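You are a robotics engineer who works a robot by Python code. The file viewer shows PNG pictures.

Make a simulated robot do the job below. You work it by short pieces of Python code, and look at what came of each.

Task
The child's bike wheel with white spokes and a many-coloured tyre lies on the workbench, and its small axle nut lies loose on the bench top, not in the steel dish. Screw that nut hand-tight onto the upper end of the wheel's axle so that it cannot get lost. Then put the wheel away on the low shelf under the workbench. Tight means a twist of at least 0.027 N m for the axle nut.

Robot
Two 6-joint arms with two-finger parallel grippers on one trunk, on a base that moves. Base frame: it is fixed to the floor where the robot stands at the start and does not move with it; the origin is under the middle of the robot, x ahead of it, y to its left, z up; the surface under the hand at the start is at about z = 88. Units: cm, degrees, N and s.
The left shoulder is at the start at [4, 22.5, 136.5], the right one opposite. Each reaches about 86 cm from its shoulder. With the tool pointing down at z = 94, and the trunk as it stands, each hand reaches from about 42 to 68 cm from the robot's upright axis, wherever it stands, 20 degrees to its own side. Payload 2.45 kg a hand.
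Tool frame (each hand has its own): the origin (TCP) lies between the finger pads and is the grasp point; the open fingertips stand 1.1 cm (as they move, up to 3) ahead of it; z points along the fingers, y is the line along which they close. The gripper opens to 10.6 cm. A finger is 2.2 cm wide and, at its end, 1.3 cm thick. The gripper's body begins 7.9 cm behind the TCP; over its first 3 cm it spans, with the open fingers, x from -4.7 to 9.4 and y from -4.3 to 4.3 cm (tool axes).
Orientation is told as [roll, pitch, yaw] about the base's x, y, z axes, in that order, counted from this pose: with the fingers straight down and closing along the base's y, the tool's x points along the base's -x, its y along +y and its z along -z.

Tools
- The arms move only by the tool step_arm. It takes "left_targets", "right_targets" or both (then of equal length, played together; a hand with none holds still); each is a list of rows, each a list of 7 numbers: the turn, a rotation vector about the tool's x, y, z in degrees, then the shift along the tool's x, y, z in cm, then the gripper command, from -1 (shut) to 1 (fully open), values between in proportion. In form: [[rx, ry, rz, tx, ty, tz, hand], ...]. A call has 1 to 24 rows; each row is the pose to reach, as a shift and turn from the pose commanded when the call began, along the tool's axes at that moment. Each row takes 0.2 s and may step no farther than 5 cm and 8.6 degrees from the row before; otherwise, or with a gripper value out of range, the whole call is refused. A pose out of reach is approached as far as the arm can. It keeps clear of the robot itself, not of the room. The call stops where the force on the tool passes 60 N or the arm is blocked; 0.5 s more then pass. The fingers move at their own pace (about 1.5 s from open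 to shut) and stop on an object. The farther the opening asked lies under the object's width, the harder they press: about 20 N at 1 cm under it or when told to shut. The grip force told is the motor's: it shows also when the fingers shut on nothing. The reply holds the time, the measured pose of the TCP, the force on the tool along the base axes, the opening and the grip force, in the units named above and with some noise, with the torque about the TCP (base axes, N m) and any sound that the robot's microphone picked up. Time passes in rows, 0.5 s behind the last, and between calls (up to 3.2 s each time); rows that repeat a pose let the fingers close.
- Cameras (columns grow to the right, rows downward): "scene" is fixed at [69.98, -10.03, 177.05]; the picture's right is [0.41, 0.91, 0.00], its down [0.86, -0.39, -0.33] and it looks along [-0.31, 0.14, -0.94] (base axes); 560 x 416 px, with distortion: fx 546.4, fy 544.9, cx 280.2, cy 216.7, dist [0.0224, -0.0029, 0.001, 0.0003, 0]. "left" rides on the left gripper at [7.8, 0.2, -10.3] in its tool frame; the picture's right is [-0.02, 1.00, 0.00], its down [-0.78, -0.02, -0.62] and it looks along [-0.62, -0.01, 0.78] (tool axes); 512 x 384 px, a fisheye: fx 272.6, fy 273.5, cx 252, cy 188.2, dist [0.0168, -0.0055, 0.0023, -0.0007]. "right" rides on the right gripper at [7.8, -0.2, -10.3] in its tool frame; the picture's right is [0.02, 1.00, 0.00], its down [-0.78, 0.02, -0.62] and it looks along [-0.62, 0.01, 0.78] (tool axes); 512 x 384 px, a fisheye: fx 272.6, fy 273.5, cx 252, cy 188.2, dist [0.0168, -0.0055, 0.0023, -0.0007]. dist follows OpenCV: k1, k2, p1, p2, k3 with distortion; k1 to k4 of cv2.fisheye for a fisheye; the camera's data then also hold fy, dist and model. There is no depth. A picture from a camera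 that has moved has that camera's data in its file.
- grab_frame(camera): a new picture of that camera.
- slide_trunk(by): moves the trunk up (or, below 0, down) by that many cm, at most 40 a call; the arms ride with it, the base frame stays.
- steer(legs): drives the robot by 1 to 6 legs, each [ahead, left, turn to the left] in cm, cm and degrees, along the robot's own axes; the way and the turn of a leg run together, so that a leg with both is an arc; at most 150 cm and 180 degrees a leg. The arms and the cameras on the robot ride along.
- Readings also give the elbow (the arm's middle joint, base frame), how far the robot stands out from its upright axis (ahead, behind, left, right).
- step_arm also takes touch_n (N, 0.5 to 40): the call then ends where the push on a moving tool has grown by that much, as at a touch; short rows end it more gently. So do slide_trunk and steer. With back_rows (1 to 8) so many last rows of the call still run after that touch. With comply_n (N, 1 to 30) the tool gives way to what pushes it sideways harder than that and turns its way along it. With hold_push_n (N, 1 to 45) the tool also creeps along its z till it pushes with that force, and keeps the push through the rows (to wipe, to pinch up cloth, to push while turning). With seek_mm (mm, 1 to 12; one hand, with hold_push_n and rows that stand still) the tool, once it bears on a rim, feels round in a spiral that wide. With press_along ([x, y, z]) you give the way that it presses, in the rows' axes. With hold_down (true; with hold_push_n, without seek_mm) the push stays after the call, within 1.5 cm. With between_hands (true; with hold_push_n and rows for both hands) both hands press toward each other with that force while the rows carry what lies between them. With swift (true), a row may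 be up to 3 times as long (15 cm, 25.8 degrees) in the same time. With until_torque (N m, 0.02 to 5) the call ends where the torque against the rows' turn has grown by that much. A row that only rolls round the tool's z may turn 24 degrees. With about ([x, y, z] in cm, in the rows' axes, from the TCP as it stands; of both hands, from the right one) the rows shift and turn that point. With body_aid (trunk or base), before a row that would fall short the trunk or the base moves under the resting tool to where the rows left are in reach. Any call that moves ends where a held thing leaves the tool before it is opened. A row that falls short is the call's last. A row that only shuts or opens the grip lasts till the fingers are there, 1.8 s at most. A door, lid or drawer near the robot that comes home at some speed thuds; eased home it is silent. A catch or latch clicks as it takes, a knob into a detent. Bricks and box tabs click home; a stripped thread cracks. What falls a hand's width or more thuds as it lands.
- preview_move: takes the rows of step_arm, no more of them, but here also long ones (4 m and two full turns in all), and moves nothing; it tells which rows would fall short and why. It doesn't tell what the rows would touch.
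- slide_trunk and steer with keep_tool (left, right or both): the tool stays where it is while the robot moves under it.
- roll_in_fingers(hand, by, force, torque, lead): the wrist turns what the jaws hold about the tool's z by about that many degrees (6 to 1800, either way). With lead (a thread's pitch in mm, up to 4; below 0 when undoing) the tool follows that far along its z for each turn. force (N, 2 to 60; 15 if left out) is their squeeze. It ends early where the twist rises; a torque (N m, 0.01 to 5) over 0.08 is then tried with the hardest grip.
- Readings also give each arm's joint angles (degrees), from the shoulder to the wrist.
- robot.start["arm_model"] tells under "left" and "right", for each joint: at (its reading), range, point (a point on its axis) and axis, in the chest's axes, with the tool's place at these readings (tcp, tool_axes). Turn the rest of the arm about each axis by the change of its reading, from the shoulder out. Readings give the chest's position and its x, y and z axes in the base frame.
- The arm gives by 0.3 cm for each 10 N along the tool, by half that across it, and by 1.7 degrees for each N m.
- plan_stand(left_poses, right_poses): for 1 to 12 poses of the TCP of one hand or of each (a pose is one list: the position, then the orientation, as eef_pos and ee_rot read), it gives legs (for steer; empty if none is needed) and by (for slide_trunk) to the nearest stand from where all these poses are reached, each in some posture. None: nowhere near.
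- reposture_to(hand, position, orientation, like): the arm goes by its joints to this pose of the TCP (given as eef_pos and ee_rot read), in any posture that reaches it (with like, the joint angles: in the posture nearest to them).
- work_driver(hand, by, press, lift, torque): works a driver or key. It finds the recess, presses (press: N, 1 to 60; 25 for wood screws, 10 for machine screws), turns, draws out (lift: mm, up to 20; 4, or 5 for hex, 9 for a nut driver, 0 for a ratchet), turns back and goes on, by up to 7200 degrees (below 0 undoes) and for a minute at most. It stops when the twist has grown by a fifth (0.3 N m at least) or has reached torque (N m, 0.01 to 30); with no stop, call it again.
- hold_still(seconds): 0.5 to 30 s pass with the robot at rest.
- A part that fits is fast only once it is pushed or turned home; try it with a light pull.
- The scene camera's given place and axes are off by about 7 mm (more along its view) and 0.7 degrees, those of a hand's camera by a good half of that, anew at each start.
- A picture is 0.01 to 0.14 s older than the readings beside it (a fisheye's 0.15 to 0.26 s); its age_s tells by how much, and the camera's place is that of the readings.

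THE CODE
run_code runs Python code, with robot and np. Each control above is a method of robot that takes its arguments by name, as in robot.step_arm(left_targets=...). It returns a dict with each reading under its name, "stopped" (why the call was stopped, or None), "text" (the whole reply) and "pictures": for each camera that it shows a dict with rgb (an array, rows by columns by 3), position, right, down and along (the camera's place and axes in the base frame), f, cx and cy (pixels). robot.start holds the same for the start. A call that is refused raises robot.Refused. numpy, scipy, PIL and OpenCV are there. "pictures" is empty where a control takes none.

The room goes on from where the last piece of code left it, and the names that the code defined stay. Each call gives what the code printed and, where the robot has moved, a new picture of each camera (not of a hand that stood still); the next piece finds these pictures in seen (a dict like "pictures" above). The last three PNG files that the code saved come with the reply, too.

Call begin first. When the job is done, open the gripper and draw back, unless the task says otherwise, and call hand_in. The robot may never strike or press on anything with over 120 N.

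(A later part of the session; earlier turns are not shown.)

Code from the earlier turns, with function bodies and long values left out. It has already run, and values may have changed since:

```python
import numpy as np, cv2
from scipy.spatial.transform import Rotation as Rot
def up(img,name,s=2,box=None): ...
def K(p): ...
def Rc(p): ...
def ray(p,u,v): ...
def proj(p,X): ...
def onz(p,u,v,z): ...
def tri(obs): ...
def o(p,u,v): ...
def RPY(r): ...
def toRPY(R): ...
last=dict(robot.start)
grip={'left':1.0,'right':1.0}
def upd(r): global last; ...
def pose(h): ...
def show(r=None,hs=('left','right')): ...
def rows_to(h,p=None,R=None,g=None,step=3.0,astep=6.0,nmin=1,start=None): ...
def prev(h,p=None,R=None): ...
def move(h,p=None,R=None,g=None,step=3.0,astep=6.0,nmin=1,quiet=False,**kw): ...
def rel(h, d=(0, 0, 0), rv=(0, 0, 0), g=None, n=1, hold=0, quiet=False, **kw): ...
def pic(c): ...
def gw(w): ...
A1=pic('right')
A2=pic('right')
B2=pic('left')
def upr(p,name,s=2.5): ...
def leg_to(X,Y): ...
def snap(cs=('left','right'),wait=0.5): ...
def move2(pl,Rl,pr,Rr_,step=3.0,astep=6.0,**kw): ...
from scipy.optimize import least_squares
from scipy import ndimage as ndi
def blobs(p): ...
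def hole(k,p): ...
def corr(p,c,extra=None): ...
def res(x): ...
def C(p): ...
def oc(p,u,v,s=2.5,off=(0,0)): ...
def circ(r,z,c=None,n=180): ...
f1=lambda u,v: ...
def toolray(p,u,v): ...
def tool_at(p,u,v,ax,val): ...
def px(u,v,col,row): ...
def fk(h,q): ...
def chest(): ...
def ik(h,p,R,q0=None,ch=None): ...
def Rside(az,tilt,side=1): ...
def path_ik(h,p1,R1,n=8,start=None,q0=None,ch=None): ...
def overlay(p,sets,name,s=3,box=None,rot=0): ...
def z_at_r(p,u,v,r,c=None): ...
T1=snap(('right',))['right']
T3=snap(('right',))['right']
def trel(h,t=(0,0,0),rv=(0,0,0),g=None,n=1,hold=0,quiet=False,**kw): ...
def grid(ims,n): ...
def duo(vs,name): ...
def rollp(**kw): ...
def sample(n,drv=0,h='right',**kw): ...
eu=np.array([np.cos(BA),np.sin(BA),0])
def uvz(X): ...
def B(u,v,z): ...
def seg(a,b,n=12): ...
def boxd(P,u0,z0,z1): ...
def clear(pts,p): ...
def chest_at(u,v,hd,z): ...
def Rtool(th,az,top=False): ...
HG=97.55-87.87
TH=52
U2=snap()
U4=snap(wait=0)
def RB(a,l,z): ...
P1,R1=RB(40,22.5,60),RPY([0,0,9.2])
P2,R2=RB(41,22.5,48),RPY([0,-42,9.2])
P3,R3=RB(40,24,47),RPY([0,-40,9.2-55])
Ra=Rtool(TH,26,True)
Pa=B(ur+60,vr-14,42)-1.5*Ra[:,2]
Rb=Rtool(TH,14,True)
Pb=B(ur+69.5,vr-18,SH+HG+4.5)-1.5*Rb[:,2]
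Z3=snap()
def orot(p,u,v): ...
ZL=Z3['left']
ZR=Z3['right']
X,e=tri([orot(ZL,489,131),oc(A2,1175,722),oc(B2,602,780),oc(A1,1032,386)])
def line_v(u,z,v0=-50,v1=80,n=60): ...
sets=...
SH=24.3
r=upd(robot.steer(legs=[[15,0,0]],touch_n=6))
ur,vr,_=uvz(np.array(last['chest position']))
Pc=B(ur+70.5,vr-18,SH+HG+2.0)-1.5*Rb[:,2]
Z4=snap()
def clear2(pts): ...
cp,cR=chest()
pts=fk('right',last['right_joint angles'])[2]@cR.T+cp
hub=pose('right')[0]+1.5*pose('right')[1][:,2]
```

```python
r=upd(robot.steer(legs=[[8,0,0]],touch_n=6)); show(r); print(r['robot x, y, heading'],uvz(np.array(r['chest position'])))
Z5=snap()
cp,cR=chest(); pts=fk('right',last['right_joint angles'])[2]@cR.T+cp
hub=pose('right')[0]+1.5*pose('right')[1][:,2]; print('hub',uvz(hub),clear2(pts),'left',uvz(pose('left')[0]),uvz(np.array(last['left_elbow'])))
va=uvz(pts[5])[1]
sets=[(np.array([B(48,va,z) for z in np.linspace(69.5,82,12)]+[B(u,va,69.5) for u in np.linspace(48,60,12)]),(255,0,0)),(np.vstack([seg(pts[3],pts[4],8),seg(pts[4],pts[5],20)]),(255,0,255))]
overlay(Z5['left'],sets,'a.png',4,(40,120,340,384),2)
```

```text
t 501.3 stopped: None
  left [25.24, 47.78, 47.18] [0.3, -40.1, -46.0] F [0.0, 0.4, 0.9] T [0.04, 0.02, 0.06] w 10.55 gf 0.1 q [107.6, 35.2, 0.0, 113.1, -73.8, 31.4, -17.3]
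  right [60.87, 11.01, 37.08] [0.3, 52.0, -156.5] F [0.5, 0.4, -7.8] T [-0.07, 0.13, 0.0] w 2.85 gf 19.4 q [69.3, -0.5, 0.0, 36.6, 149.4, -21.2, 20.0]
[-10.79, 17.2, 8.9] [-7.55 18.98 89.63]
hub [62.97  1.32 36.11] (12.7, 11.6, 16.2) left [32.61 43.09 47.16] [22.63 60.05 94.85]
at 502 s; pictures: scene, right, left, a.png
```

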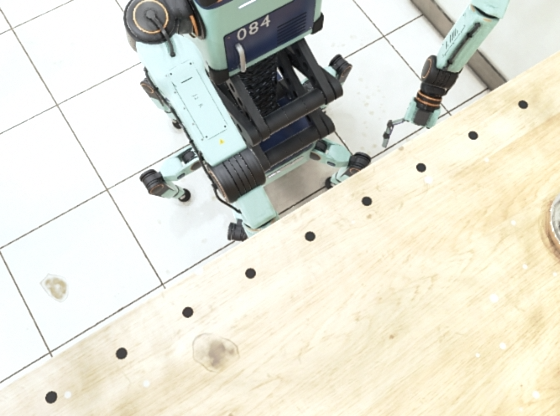

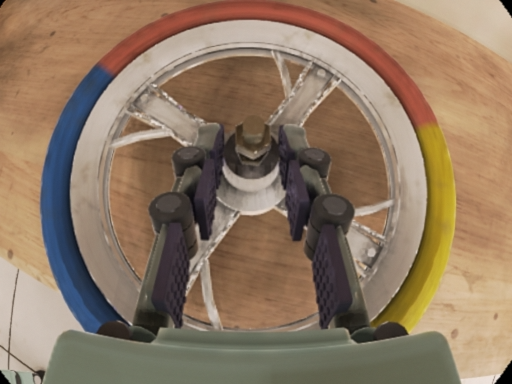

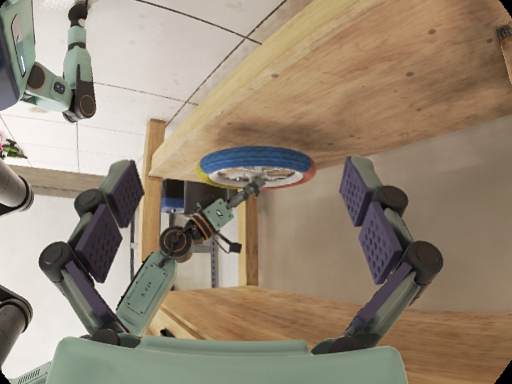

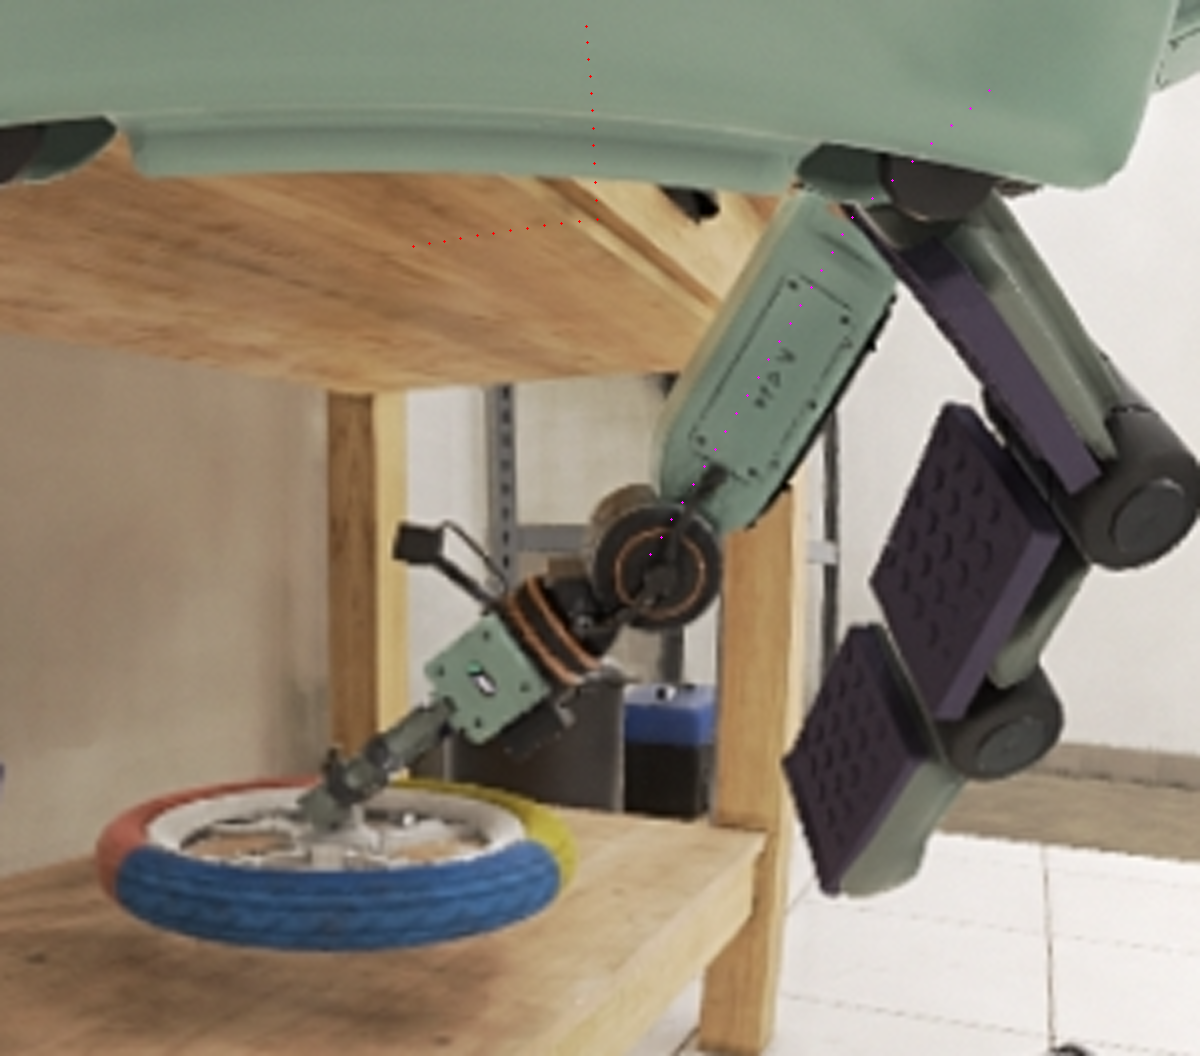

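```python
r=upd(robot.steer(legs=[[4,0,0]],touch_n=6)); show(r); print(r['robot x, y, heading'],uvz(np.array(r['chest position'])))
Z6=snap()
cp,cR=chest(); pts=fk('right',last['right_joint angles'])[2]@cR.T+cp
hub=pose('right')[0]+1.5*pose('right')[1][:,2]; print('hub',uvz(hub),clear2(pts))
def circ3(x,r=11.55,n=120):
    Rw=Rot.from_euler('xy',x[3:5],degrees=True).as_matrix(); a=np.linspace(0,2*np.pi,n,endpoint=False)
    return x[:3]+np.stack([r*np.cos(a),r*np.sin(a),0*a],1)@Rw.T
def fitwheel(p,c0,name=None):
    q=C(p); im=cv2.GaussianBlur(p['rgb'].astype(np.float32),(0,0),0.7); sat=(im.max(2)-im.min(2))/(im.max(2)+1)
    x=np.r_[c0,0,0]
    for it,wd in enumerate((0.9,0.5,0.35)):
        Pin,Pout=proj(q,circ3(x,11.55-wd)),proj(q,circ3(x,11.55+wd)); E=[]
        for a_,b_ in zip(Pin,Pout):
            if min(a_.min(),b_.min())<3 or max(a_[0],b_[0])>508 or max(a_[1],b_[1])>325: continue
            s=np.linspace(0,1,41); pp=a_+(b_-a_)*s[:,None]; sv=ndi.map_coordinates(sat,[pp[:,1],pp[:,0]],order=1)
            lo,hi=sv[:5].mean(),sv[-5:].mean()
            if lo<0.2 and hi>0.33:
                th_=(lo+hi)/2; i=np.argmax(sv>th_); f=(th_-sv[i-1])/(sv[i]-sv[i-1]); E.append(pp[i-1]+f*(pp[i]-pp[i-1]))
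        D=np.array([ray(q,*e_)[1] for e_ in E]); o_=q['position']
        def f(x):
            n=Rot.from_euler('xy',x[3:5],degrees=True).as_matrix()[:,2]; X=o_+D*(((x[:3]-o_)@n)/(D@n))[:,None]
            return np.linalg.norm(X-x[:3],axis=1)-11.55
        s_=least_squares(f,x,loss='soft_l1',f_scale=0.03); x=s_.x
    n=Rot.from_euler('xy',x[3:5],degrees=True).as_matrix()[:,2]
    print('centre uvz',uvz(x[:3]),'lean (deg) along u,v',np.degrees(uvz(n)[:2]),len(E),round(float(np.median(abs(s_.fun))),3))
    return x,n
fitwheel(T1,[59.9,8.53,96.05]);fitwheel(T3,[59.9,8.53,96.05]);fitwheel(U2['right'],[59.65,8.8,96.05]);fitwheel(U4['right'],[59.65,8.7,96.05])
xw,nw=fitwheel(Z6['right'],hub-[0,0,1.5])
```

```text
t 503.9 stopped: None
  left [28.98, 48.31, 47.21] [0.2, -40.1, -46.1] F [-0.1, 0.5, -0.3] T [0.04, 0.0, 0.04] w 10.55 gf 0.2 q [107.6, 35.2, 0.0, 113.1, -73.8, 31.4, -17.4]
  right [64.68, 11.45, 37.23] [0.3, 52.1, -156.6] F [-0.4, -0.4, -6.3] T [-0.05, 0.14, 0.04] w 2.85 gf 19.8 q [69.6, -0.5, 0.0, 37.1, 149.7, -21.4, 19.6]
[-6.5, 18.15, 8.8] [-3.72 19.04 89.57]
hub [66.79  1.14 36.27] (9.1, 8.0, 13.3)
centre uvz [60.63 -1.17 95.56] lean (deg) along u,v [-0.05  0.35] 72 0.009
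centre uvz [60.49 -1.43 95.49] lean (deg) along u,v [-0.27  0.03] 74 0.012
centre uvz [60.49 -0.64 95.59] lean (deg) along u,v [0.36 0.05] 98 0.01
centre uvz [60.53 -0.79 95.67] lean (deg) along u,v [ 0.49 -0.32] 89 0.008
centre uvz [67.35  1.45 34.28] lean (deg) along u,v [0.33 0.09] 73 0.012
at 504 s; pictures: scene, right, left
```

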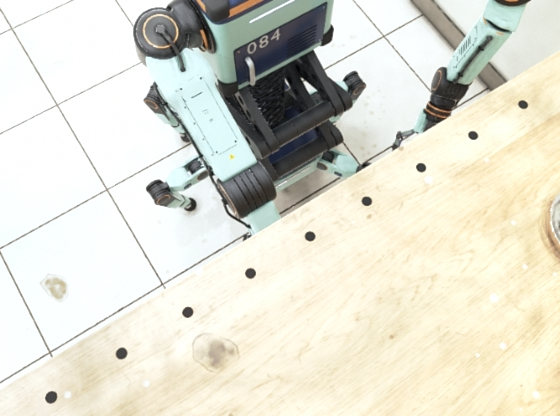

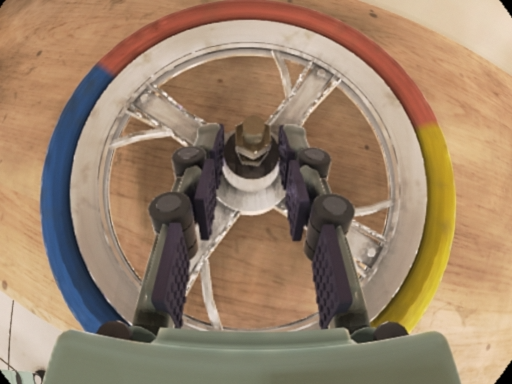

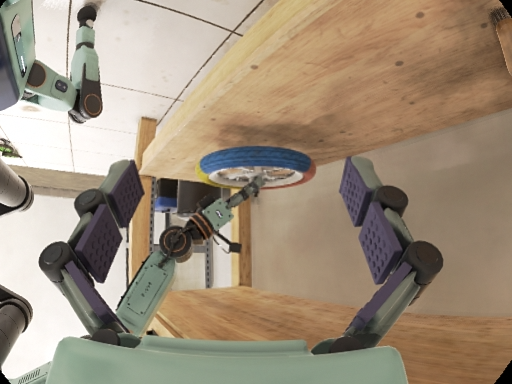

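```python
path_ik('right',pose('right')[0]-[0,0,3],pose('right')[1],2)
r=rel('right',(0,0,-3.0),n=24,touch_n=4)
r=upd(robot.hold_still(seconds=1.5)); print(r['right_mean force']); show(r,('right',))
Z7=snap(wait=0); hub=pose('right')[0]+1.5*pose('right')[1][:,2]; xw,nw=fitwheel(Z7['right'],hub-[0,0,1.5])
```

```text
[ 65.13  -0.6    0.    30.21 146.49 -19.35  23.07] 0.0 elbow [28.76  1.26 73.18] wrist [48.91  4.74 49.05]
   [ 54.5   -0.58   0.    10.69 124.75 -12.83  45.53] 0.04 elbow [25.29  0.7  68.25] wrist [48.88  4.74 47.57]
t 508.7 stopped: stopped in row 19 (right hand): the force on the tool changed by as much as was asked; the commanded pose now lies on the row's line, as far along as the tool got
  right [64.57, 11.37, 35.12] [0.3, 52.0, -156.5] F [0.1, 1.4, -6.1] T [0.04, 0.05, 0.03] w 2.85 gf 19.4 q [63.1, -0.5, 0.0, 27.0, 144.1, -18.4, 25.6]
[-0.19, -0.24, -7.25]
t 510.2 stopped: None
  right [64.59, 11.54, 35.09] [0.2, 52.0, -156.5] F [0.6, 0.5, -7.9] T [-0.04, 0.14, 0.03] w 2.85 gf 19.7 q [62.9, -0.5, 0.0, 26.4, 143.5, -18.0, 26.2]
centre uvz [67.11  1.19 32.27] lean (deg) along u,v [0.63 0.  ] 81 0.008
at 510 s; pictures: scene, right
```

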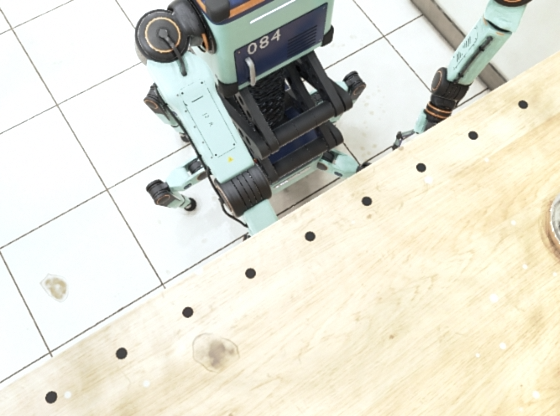

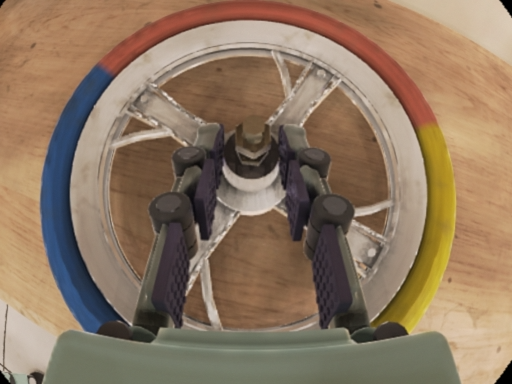

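```python
for i in range(10):
    r=rel('right',(0,0,-0.06),n=1,hold=1,quiet=True)
    r=upd(robot.hold_still(seconds=1)); F=np.array(r['right_mean force']); print(i,F,r['right_eef_pos'],r['right_ft_torque'])
    if F[2]>-0.8: break
Z8=snap(wait=0); hub=pose('right')[0]+1.5*pose('right')[1][:,2]; xw,nw=fitwheel(Z8['right'],hub-[0,0,1.5])
```

```text
0 [-0.29  0.31 -5.36] [64.68, 11.42, 35.03] [0.07, 0.08, 0.01]
1 [-0.24  0.65 -4.85] [64.67, 11.41, 35.03] [0.03, 0.1, 0.01]
2 [-0.66  0.41 -1.23] [64.66, 11.43, 35.03] [0.0, 0.1, 0.03]
3 [-1.38  0.14  2.68] [64.66, 11.43, 35.03] [-0.02, 0.12, -0.02]
centre uvz [67.17  1.15 32.26] lean (deg) along u,v [0.58 0.1 ] 80 0.011
at 516 s; pictures: scene
```

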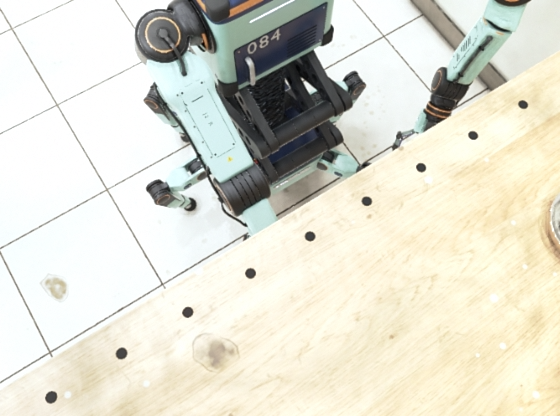

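```python
r=rel('right',(0,0,0.04),n=1,hold=1,quiet=True)
r=upd(robot.hold_still(seconds=1)); print(r['right_mean force'])
rows=[[0,0,0,0,0,0,gw(w)] for w in (1.9,2.25,2.6,2.95,3.3,3.3,3.3,3.3)]
grip['right']=gw(3.3)
r=upd(robot.step_arm(right_targets=rows)); show(r,('right',))
r=upd(robot.hold_still(seconds=2)); print(r['right_mean force'])
Z9=snap(wait=0); xw,nw=fitwheel(Z9['right'],hub-[0,0,1.5])
rows=[[0,0,0,0,0,0,gw(w)] for w in (3.7,4.1,4.5,5,5.5,5.5,5.5)]
grip['right']=gw(5.5)
r=upd(robot.step_arm(right_targets=rows)); show(r,('right',))
r=upd(robot.hold_still(seconds=2)); print(r['right_mean force'])
Z10=snap(wait=0); xw,nw=fitwheel(Z10['right'],hub-[0,0,1.5])
p0,R=pose('right'); cp,cR=chest()
for d in (-3*R[:,2],-5*R[:,2],-7*R[:,2]):
    q,e,pts=ik('right',p0+d,R); print(uvz(d),q,round(e,2),clear2(pts))
```

```text
[-0.21, 0.38, 0.26]
t 521.5 stopped: None
  right [64.47, 11.52, 35.14] [0.5, 52.0, -156.4] F [1.4, -0.4, -1.0] T [-0.02, -0.02, -0.02] w 3.28 gf 0.1 q [62.8, -0.6, 0.0, 26.5, 144.0, -18.1, 25.6]
[0.03, 0.03, -0.01]
centre uvz [67.09  1.25 32.3 ] lean (deg) along u,v [0.24 0.51] 78 0.011
t 525.2 stopped: None
  right [64.46, 11.52, 35.14] [0.5, 52.0, -156.4] F [-0.4, -0.8, 0.5] T [0.01, 0.0, -0.01] w 5.51 gf 0.2 q [62.8, -0.6, 0.0, 26.5, 144.0, -18.1, 25.6]
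[-0.02, 0.01, 0.0]
centre uvz [67.1   1.25 32.3 ] lean (deg) along u,v [0.29 0.55] 82 0.01
[-2.3  -0.56  1.85] [ 74.02  -0.1    0.    49.53 156.8  -28.7   11.52] 0.0 (9.2, 7.5, 11.8)
[-3.83 -0.93  3.08] [ 78.59   0.32   0.    58.96 159.12 -33.29   8.41] 0.0 (8.8, 6.7, 9.9)
[-5.36 -1.3   4.31] [ 82.43   0.8    0.    66.9  160.43 -37.2    6.26] 0.0 (8.8, 6.4, 8.6)
at 527 s; pictures: scene, right
```

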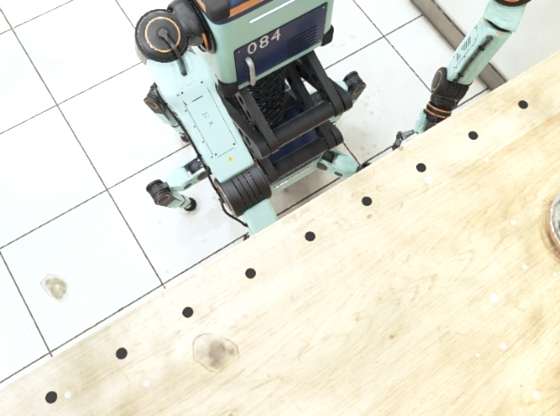

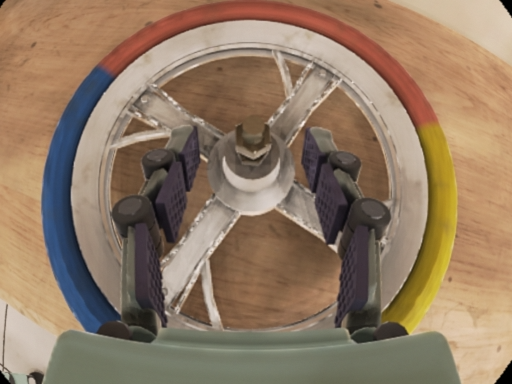

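```python
trel('right',(0,0,-3),n=8,hold=1)
r=upd(robot.steer(legs=[[-4,0,0]],touch_n=4)); show(r,('right',))
trel('right',(0,0,-4),n=8,hold=1)
Z11=snap(); xw2,_=fitwheel(Z11['right'],xw[:3])
cp,cR=chest(); pts=fk('right',last['right_joint angles'])[2]@cR.T+cp; print(clear2(pts))
up(Z11['right'],'a.png',7,(200,30,310,150))
```

```text
t 529.2 stopped: None
  right [62.53, 10.42, 36.77] [0.5, 52.0, -156.4] F [0.7, 0.1, -0.3] T [0.03, -0.03, 0.03] w 5.51 gf 0.0 q [73.1, 0.0, 0.0, 47.6, 155.6, -27.8, 12.8]
t 531.4 stopped: None
  right [58.66, 9.99, 36.89] [0.5, 52.0, -156.4] F [-0.3, -0.4, -0.6] T [0.02, -0.03, -0.04] w 5.51 gf 0.2 q [73.2, 0.0, 0.0, 47.6, 155.6, -27.8, 12.8]
t 533.5 stopped: None
  right [55.67, 8.77, 39.23] [0.6, 52.0, -156.3] F [-0.4, 0.4, 0.7] T [-0.02, 0.01, 0.05] w 5.51 gf 0.1 q [81.9, 0.8, 0.0, 65.7, 159.9, -36.5, 6.8]
centre uvz [67.15  1.15 32.3 ] lean (deg) along u,v [-0.05  0.18] 71 0.018
(12.4, 10.1, 12.0)
at 534 s; pictures: scene, right, left, a.png
```

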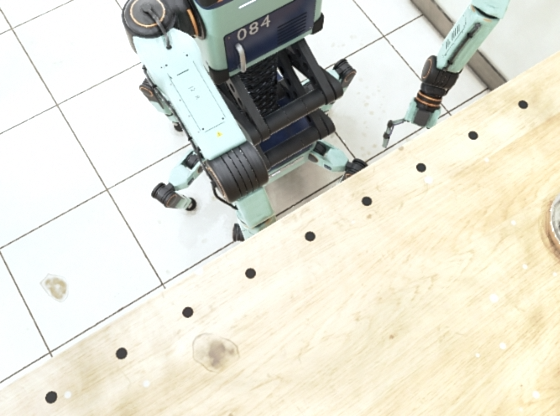

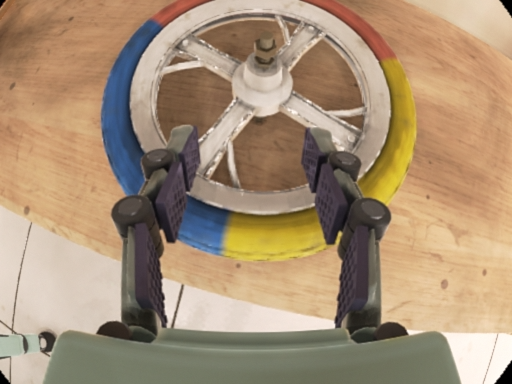

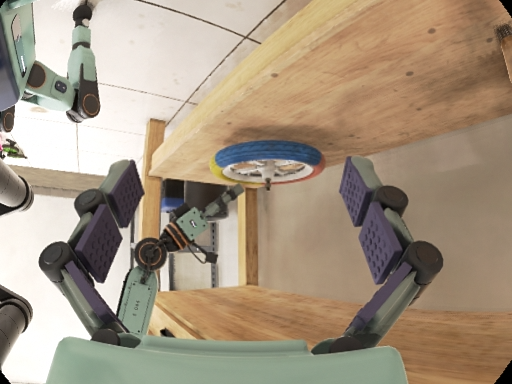

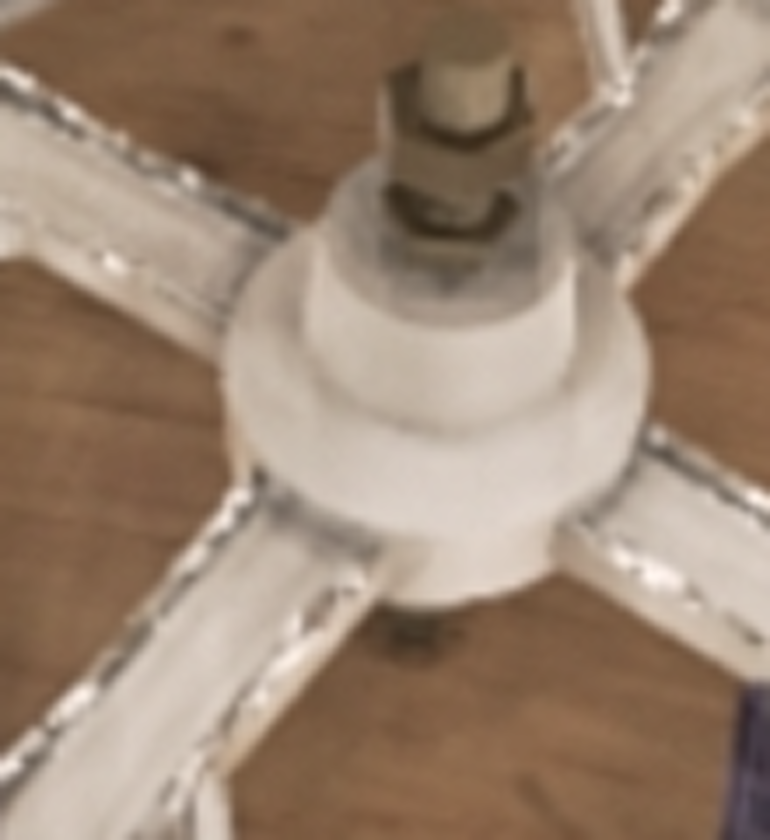

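```python
r=upd(robot.steer(legs=[[-24,0,0]],touch_n=5)); show(r); print(uvz(pose('right')[0]))
trel('right',g=1.0,n=1,hold=3)
upd(robot.hold_still(seconds=15))
F1=snap(wait=0)
up(np.rot90(F1['left']['rgb'],2),'a.png',2.5)
p=pose('right')[0]-8*eu+[0,0,10]; R=Rtool(TH,24,True); path_ik('right',p,R,2)
move('right',p,R,step=2,astep=3)
print(uvz(pose('right')[0]),uvz(pose('left')[0]),last['stands out'])
```

```text
t 539.6 stopped: None
  left [1.89, 44.12, 46.96] [0.1, -40.1, -45.9] F [0.4, 0.0, -0.6] T [0.0, -0.02, -0.01] w 10.55 gf 0.0 q [107.6, 35.1, 0.0, 113.1, -73.8, 31.4, -17.3]
  right [32.42, 5.16, 39.27] [0.3, 51.9, -156.4] F [0.0, -0.2, 0.0] T [0.01, -0.04, -0.01] w 5.51 gf 0.0 q [81.9, 0.8, 0.0, 65.6, 159.9, -36.4, 6.9]
[32.83 -0.15 39.27]
t 541.1 stopped: None
  right [32.43, 5.16, 39.28] [0.3, 51.9, -156.4] F [0.2, -0.7, -0.3] T [0.01, 0.06, -0.04] w 10.56 gf 0.1 q [81.8, 0.8, 0.0, 65.5, 159.9, -36.3, 6.9]
   [ 93.14   3.36   0.    85.11 154.54 -44.57   4.03] 0.0 elbow [ 6.14 -4.39 88.42] wrist [13.43 -3.58 57.65]
   [102.99   7.09   0.   100.54 148.82 -49.19  -0.2 ] 0.0 elbow [ 6.02 -6.54 93.96] wrist [10.24 -5.52 62.64]
t 558.0 stopped: None
  right [24.64, 3.99, 49.19] [0.2, 52.0, -146.8] F [-0.1, -0.1, 0.4] T [0.0, -0.01, -0.02] w 10.6 gf 0.1 q [103.0, 6.6, 0.0, 100.8, 149.9, -49.5, -0.5]
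[24.96 -0.04 49.19] [ 9.06 43.17 47.03] [60.1, 33.4, 48.5, 38.9]
at 558 s; pictures: scene, right, left, a.png
```

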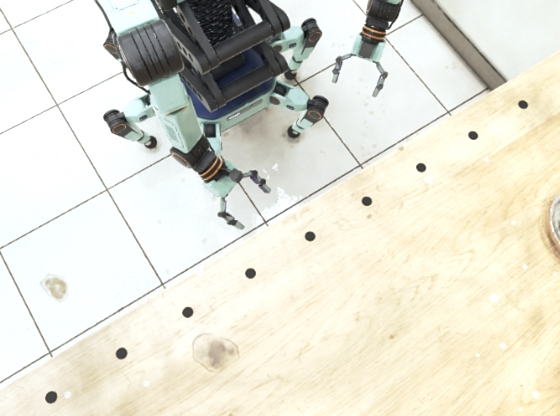

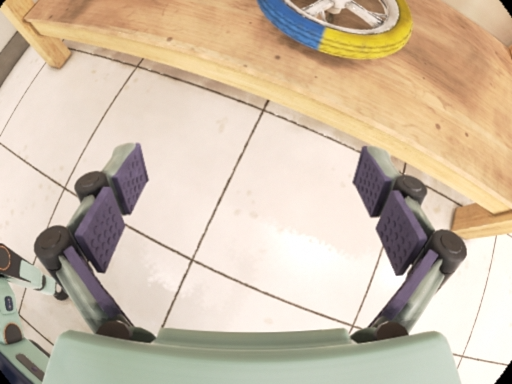

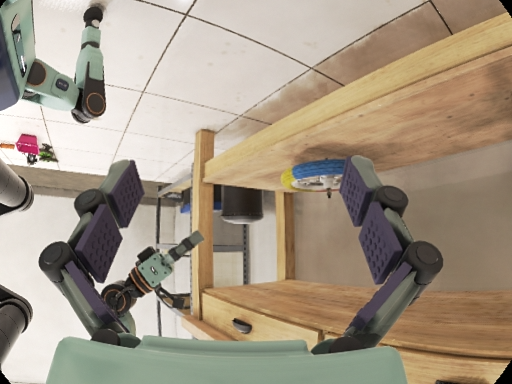

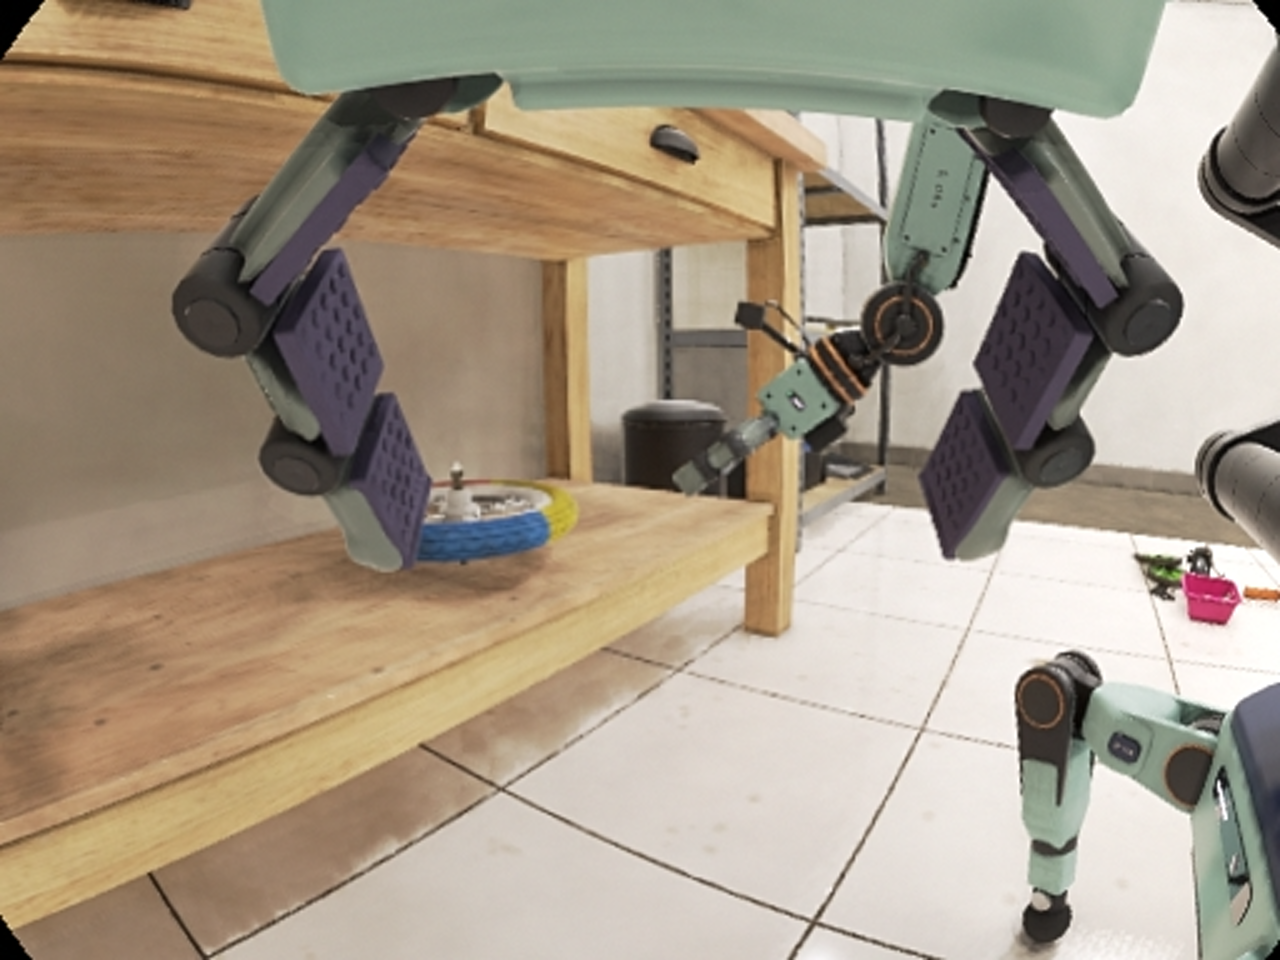

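```python
move('left',RB(42,24,54),RPY([0,-40,9.2-22]))
F2=snap()
r=upd(robot.slide_trunk(by=40)); show(r)
F3=snap()
up(np.rot90(F2['left']['rgb'],2),'a.png',2.5); up(np.rot90(F3['left']['rgb'],2),'b.png',2.5)
```

```text
t 560.4 stopped: None
  left [4.17, 44.1, 54.05] [0.0, -40.0, -12.8] F [-0.6, -0.4, 0.4] T [-0.02, 0.0, 0.0] w 10.55 gf 0.0 q [119.3, 27.0, 0.0, 130.6, -23.4, 44.3, -27.7]
t 566.5 stopped: None
  left [4.11, 44.05, 93.84] [0.0, -40.0, -12.8] F [-0.7, 0.0, 0.2] T [-0.02, 0.04, -0.03] w 10.55 gf 0.1 q [119.3, 26.9, 0.0, 130.7, -23.4, 44.4, -27.7]
  right [24.54, 3.98, 89.05] [0.2, 52.2, -146.9] F [0.1, -0.3, 0.9] T [0.01, 0.01, 0.01] w 10.55 gf 0.0 q [102.9, 6.6, 0.0, 100.5, 149.7, -49.3, -0.2]
at 567 s; pictures: scene, right, left, a.png, b.png
```

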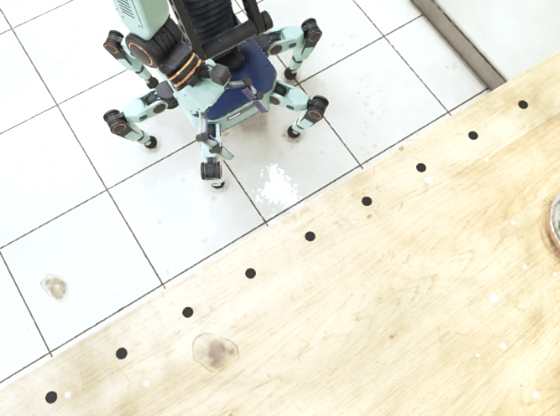

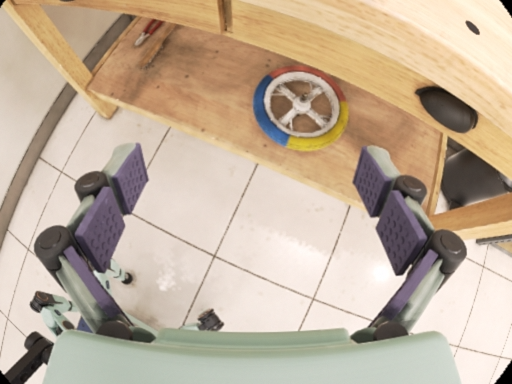

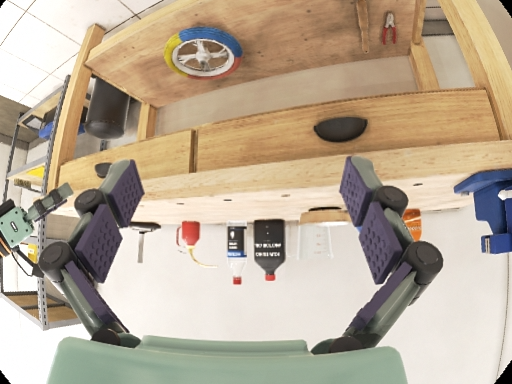

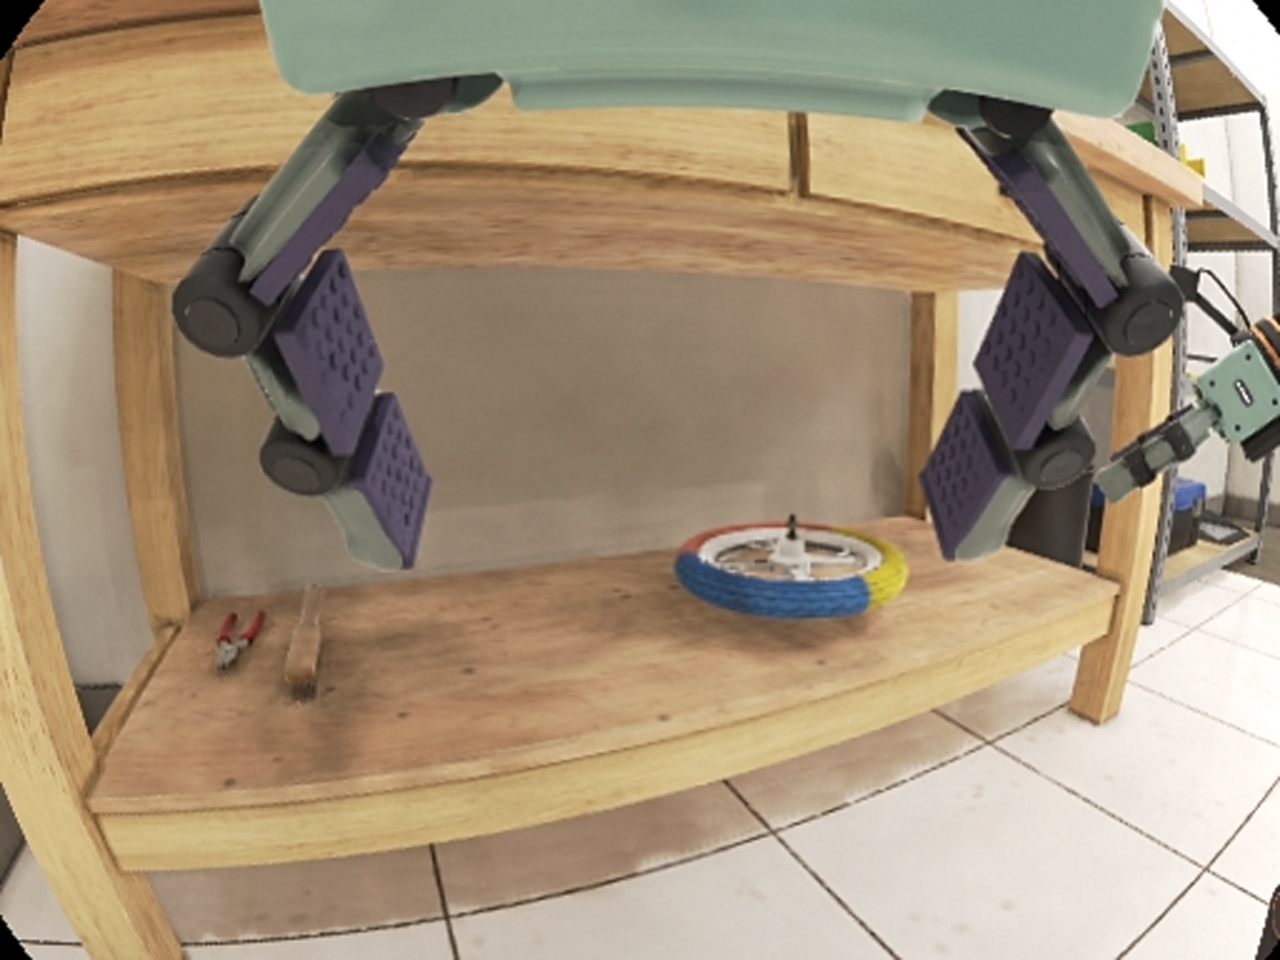

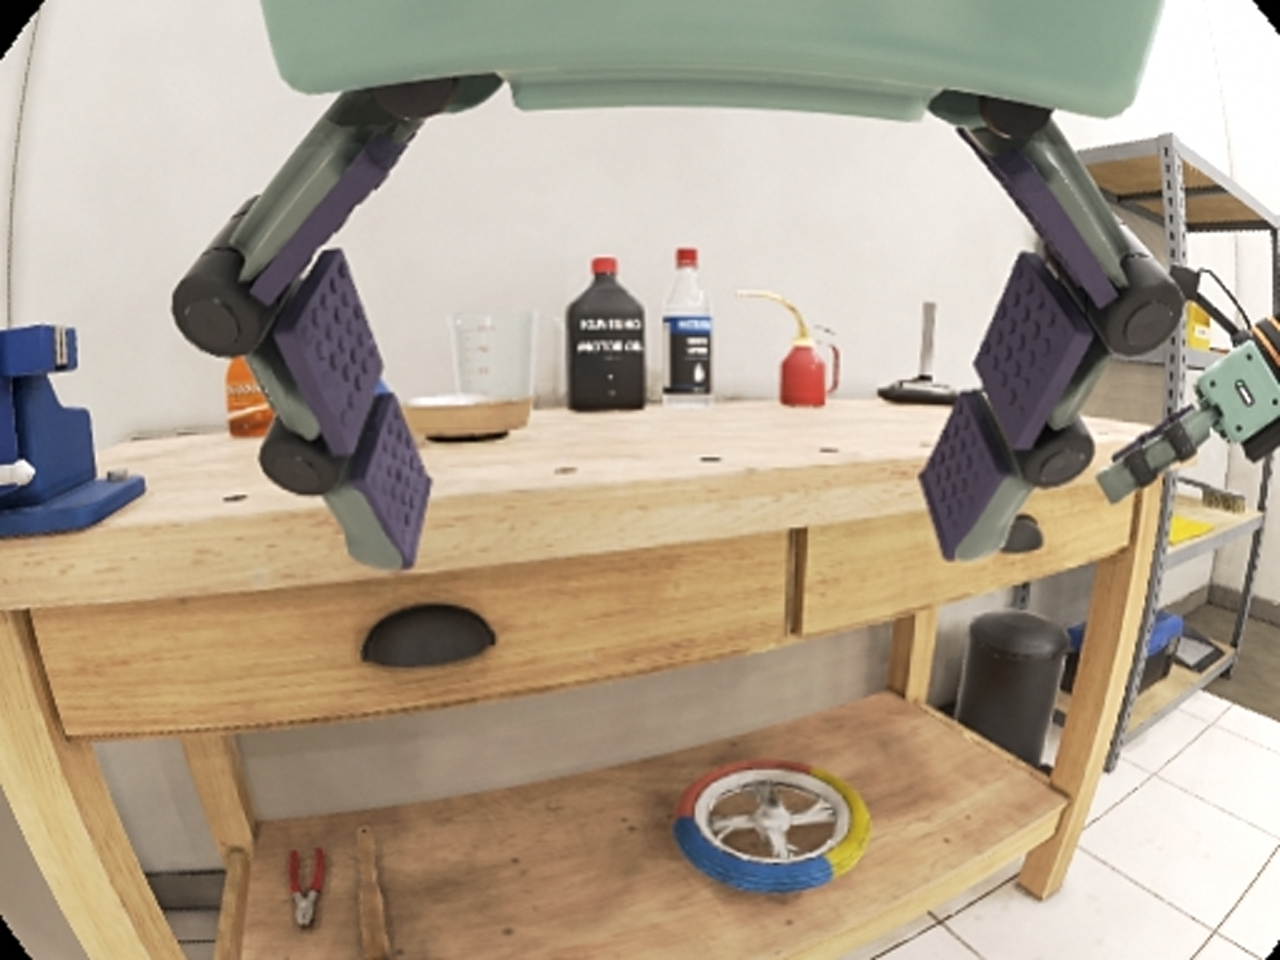

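Request:
hand_in()

```text
Handed in.
```

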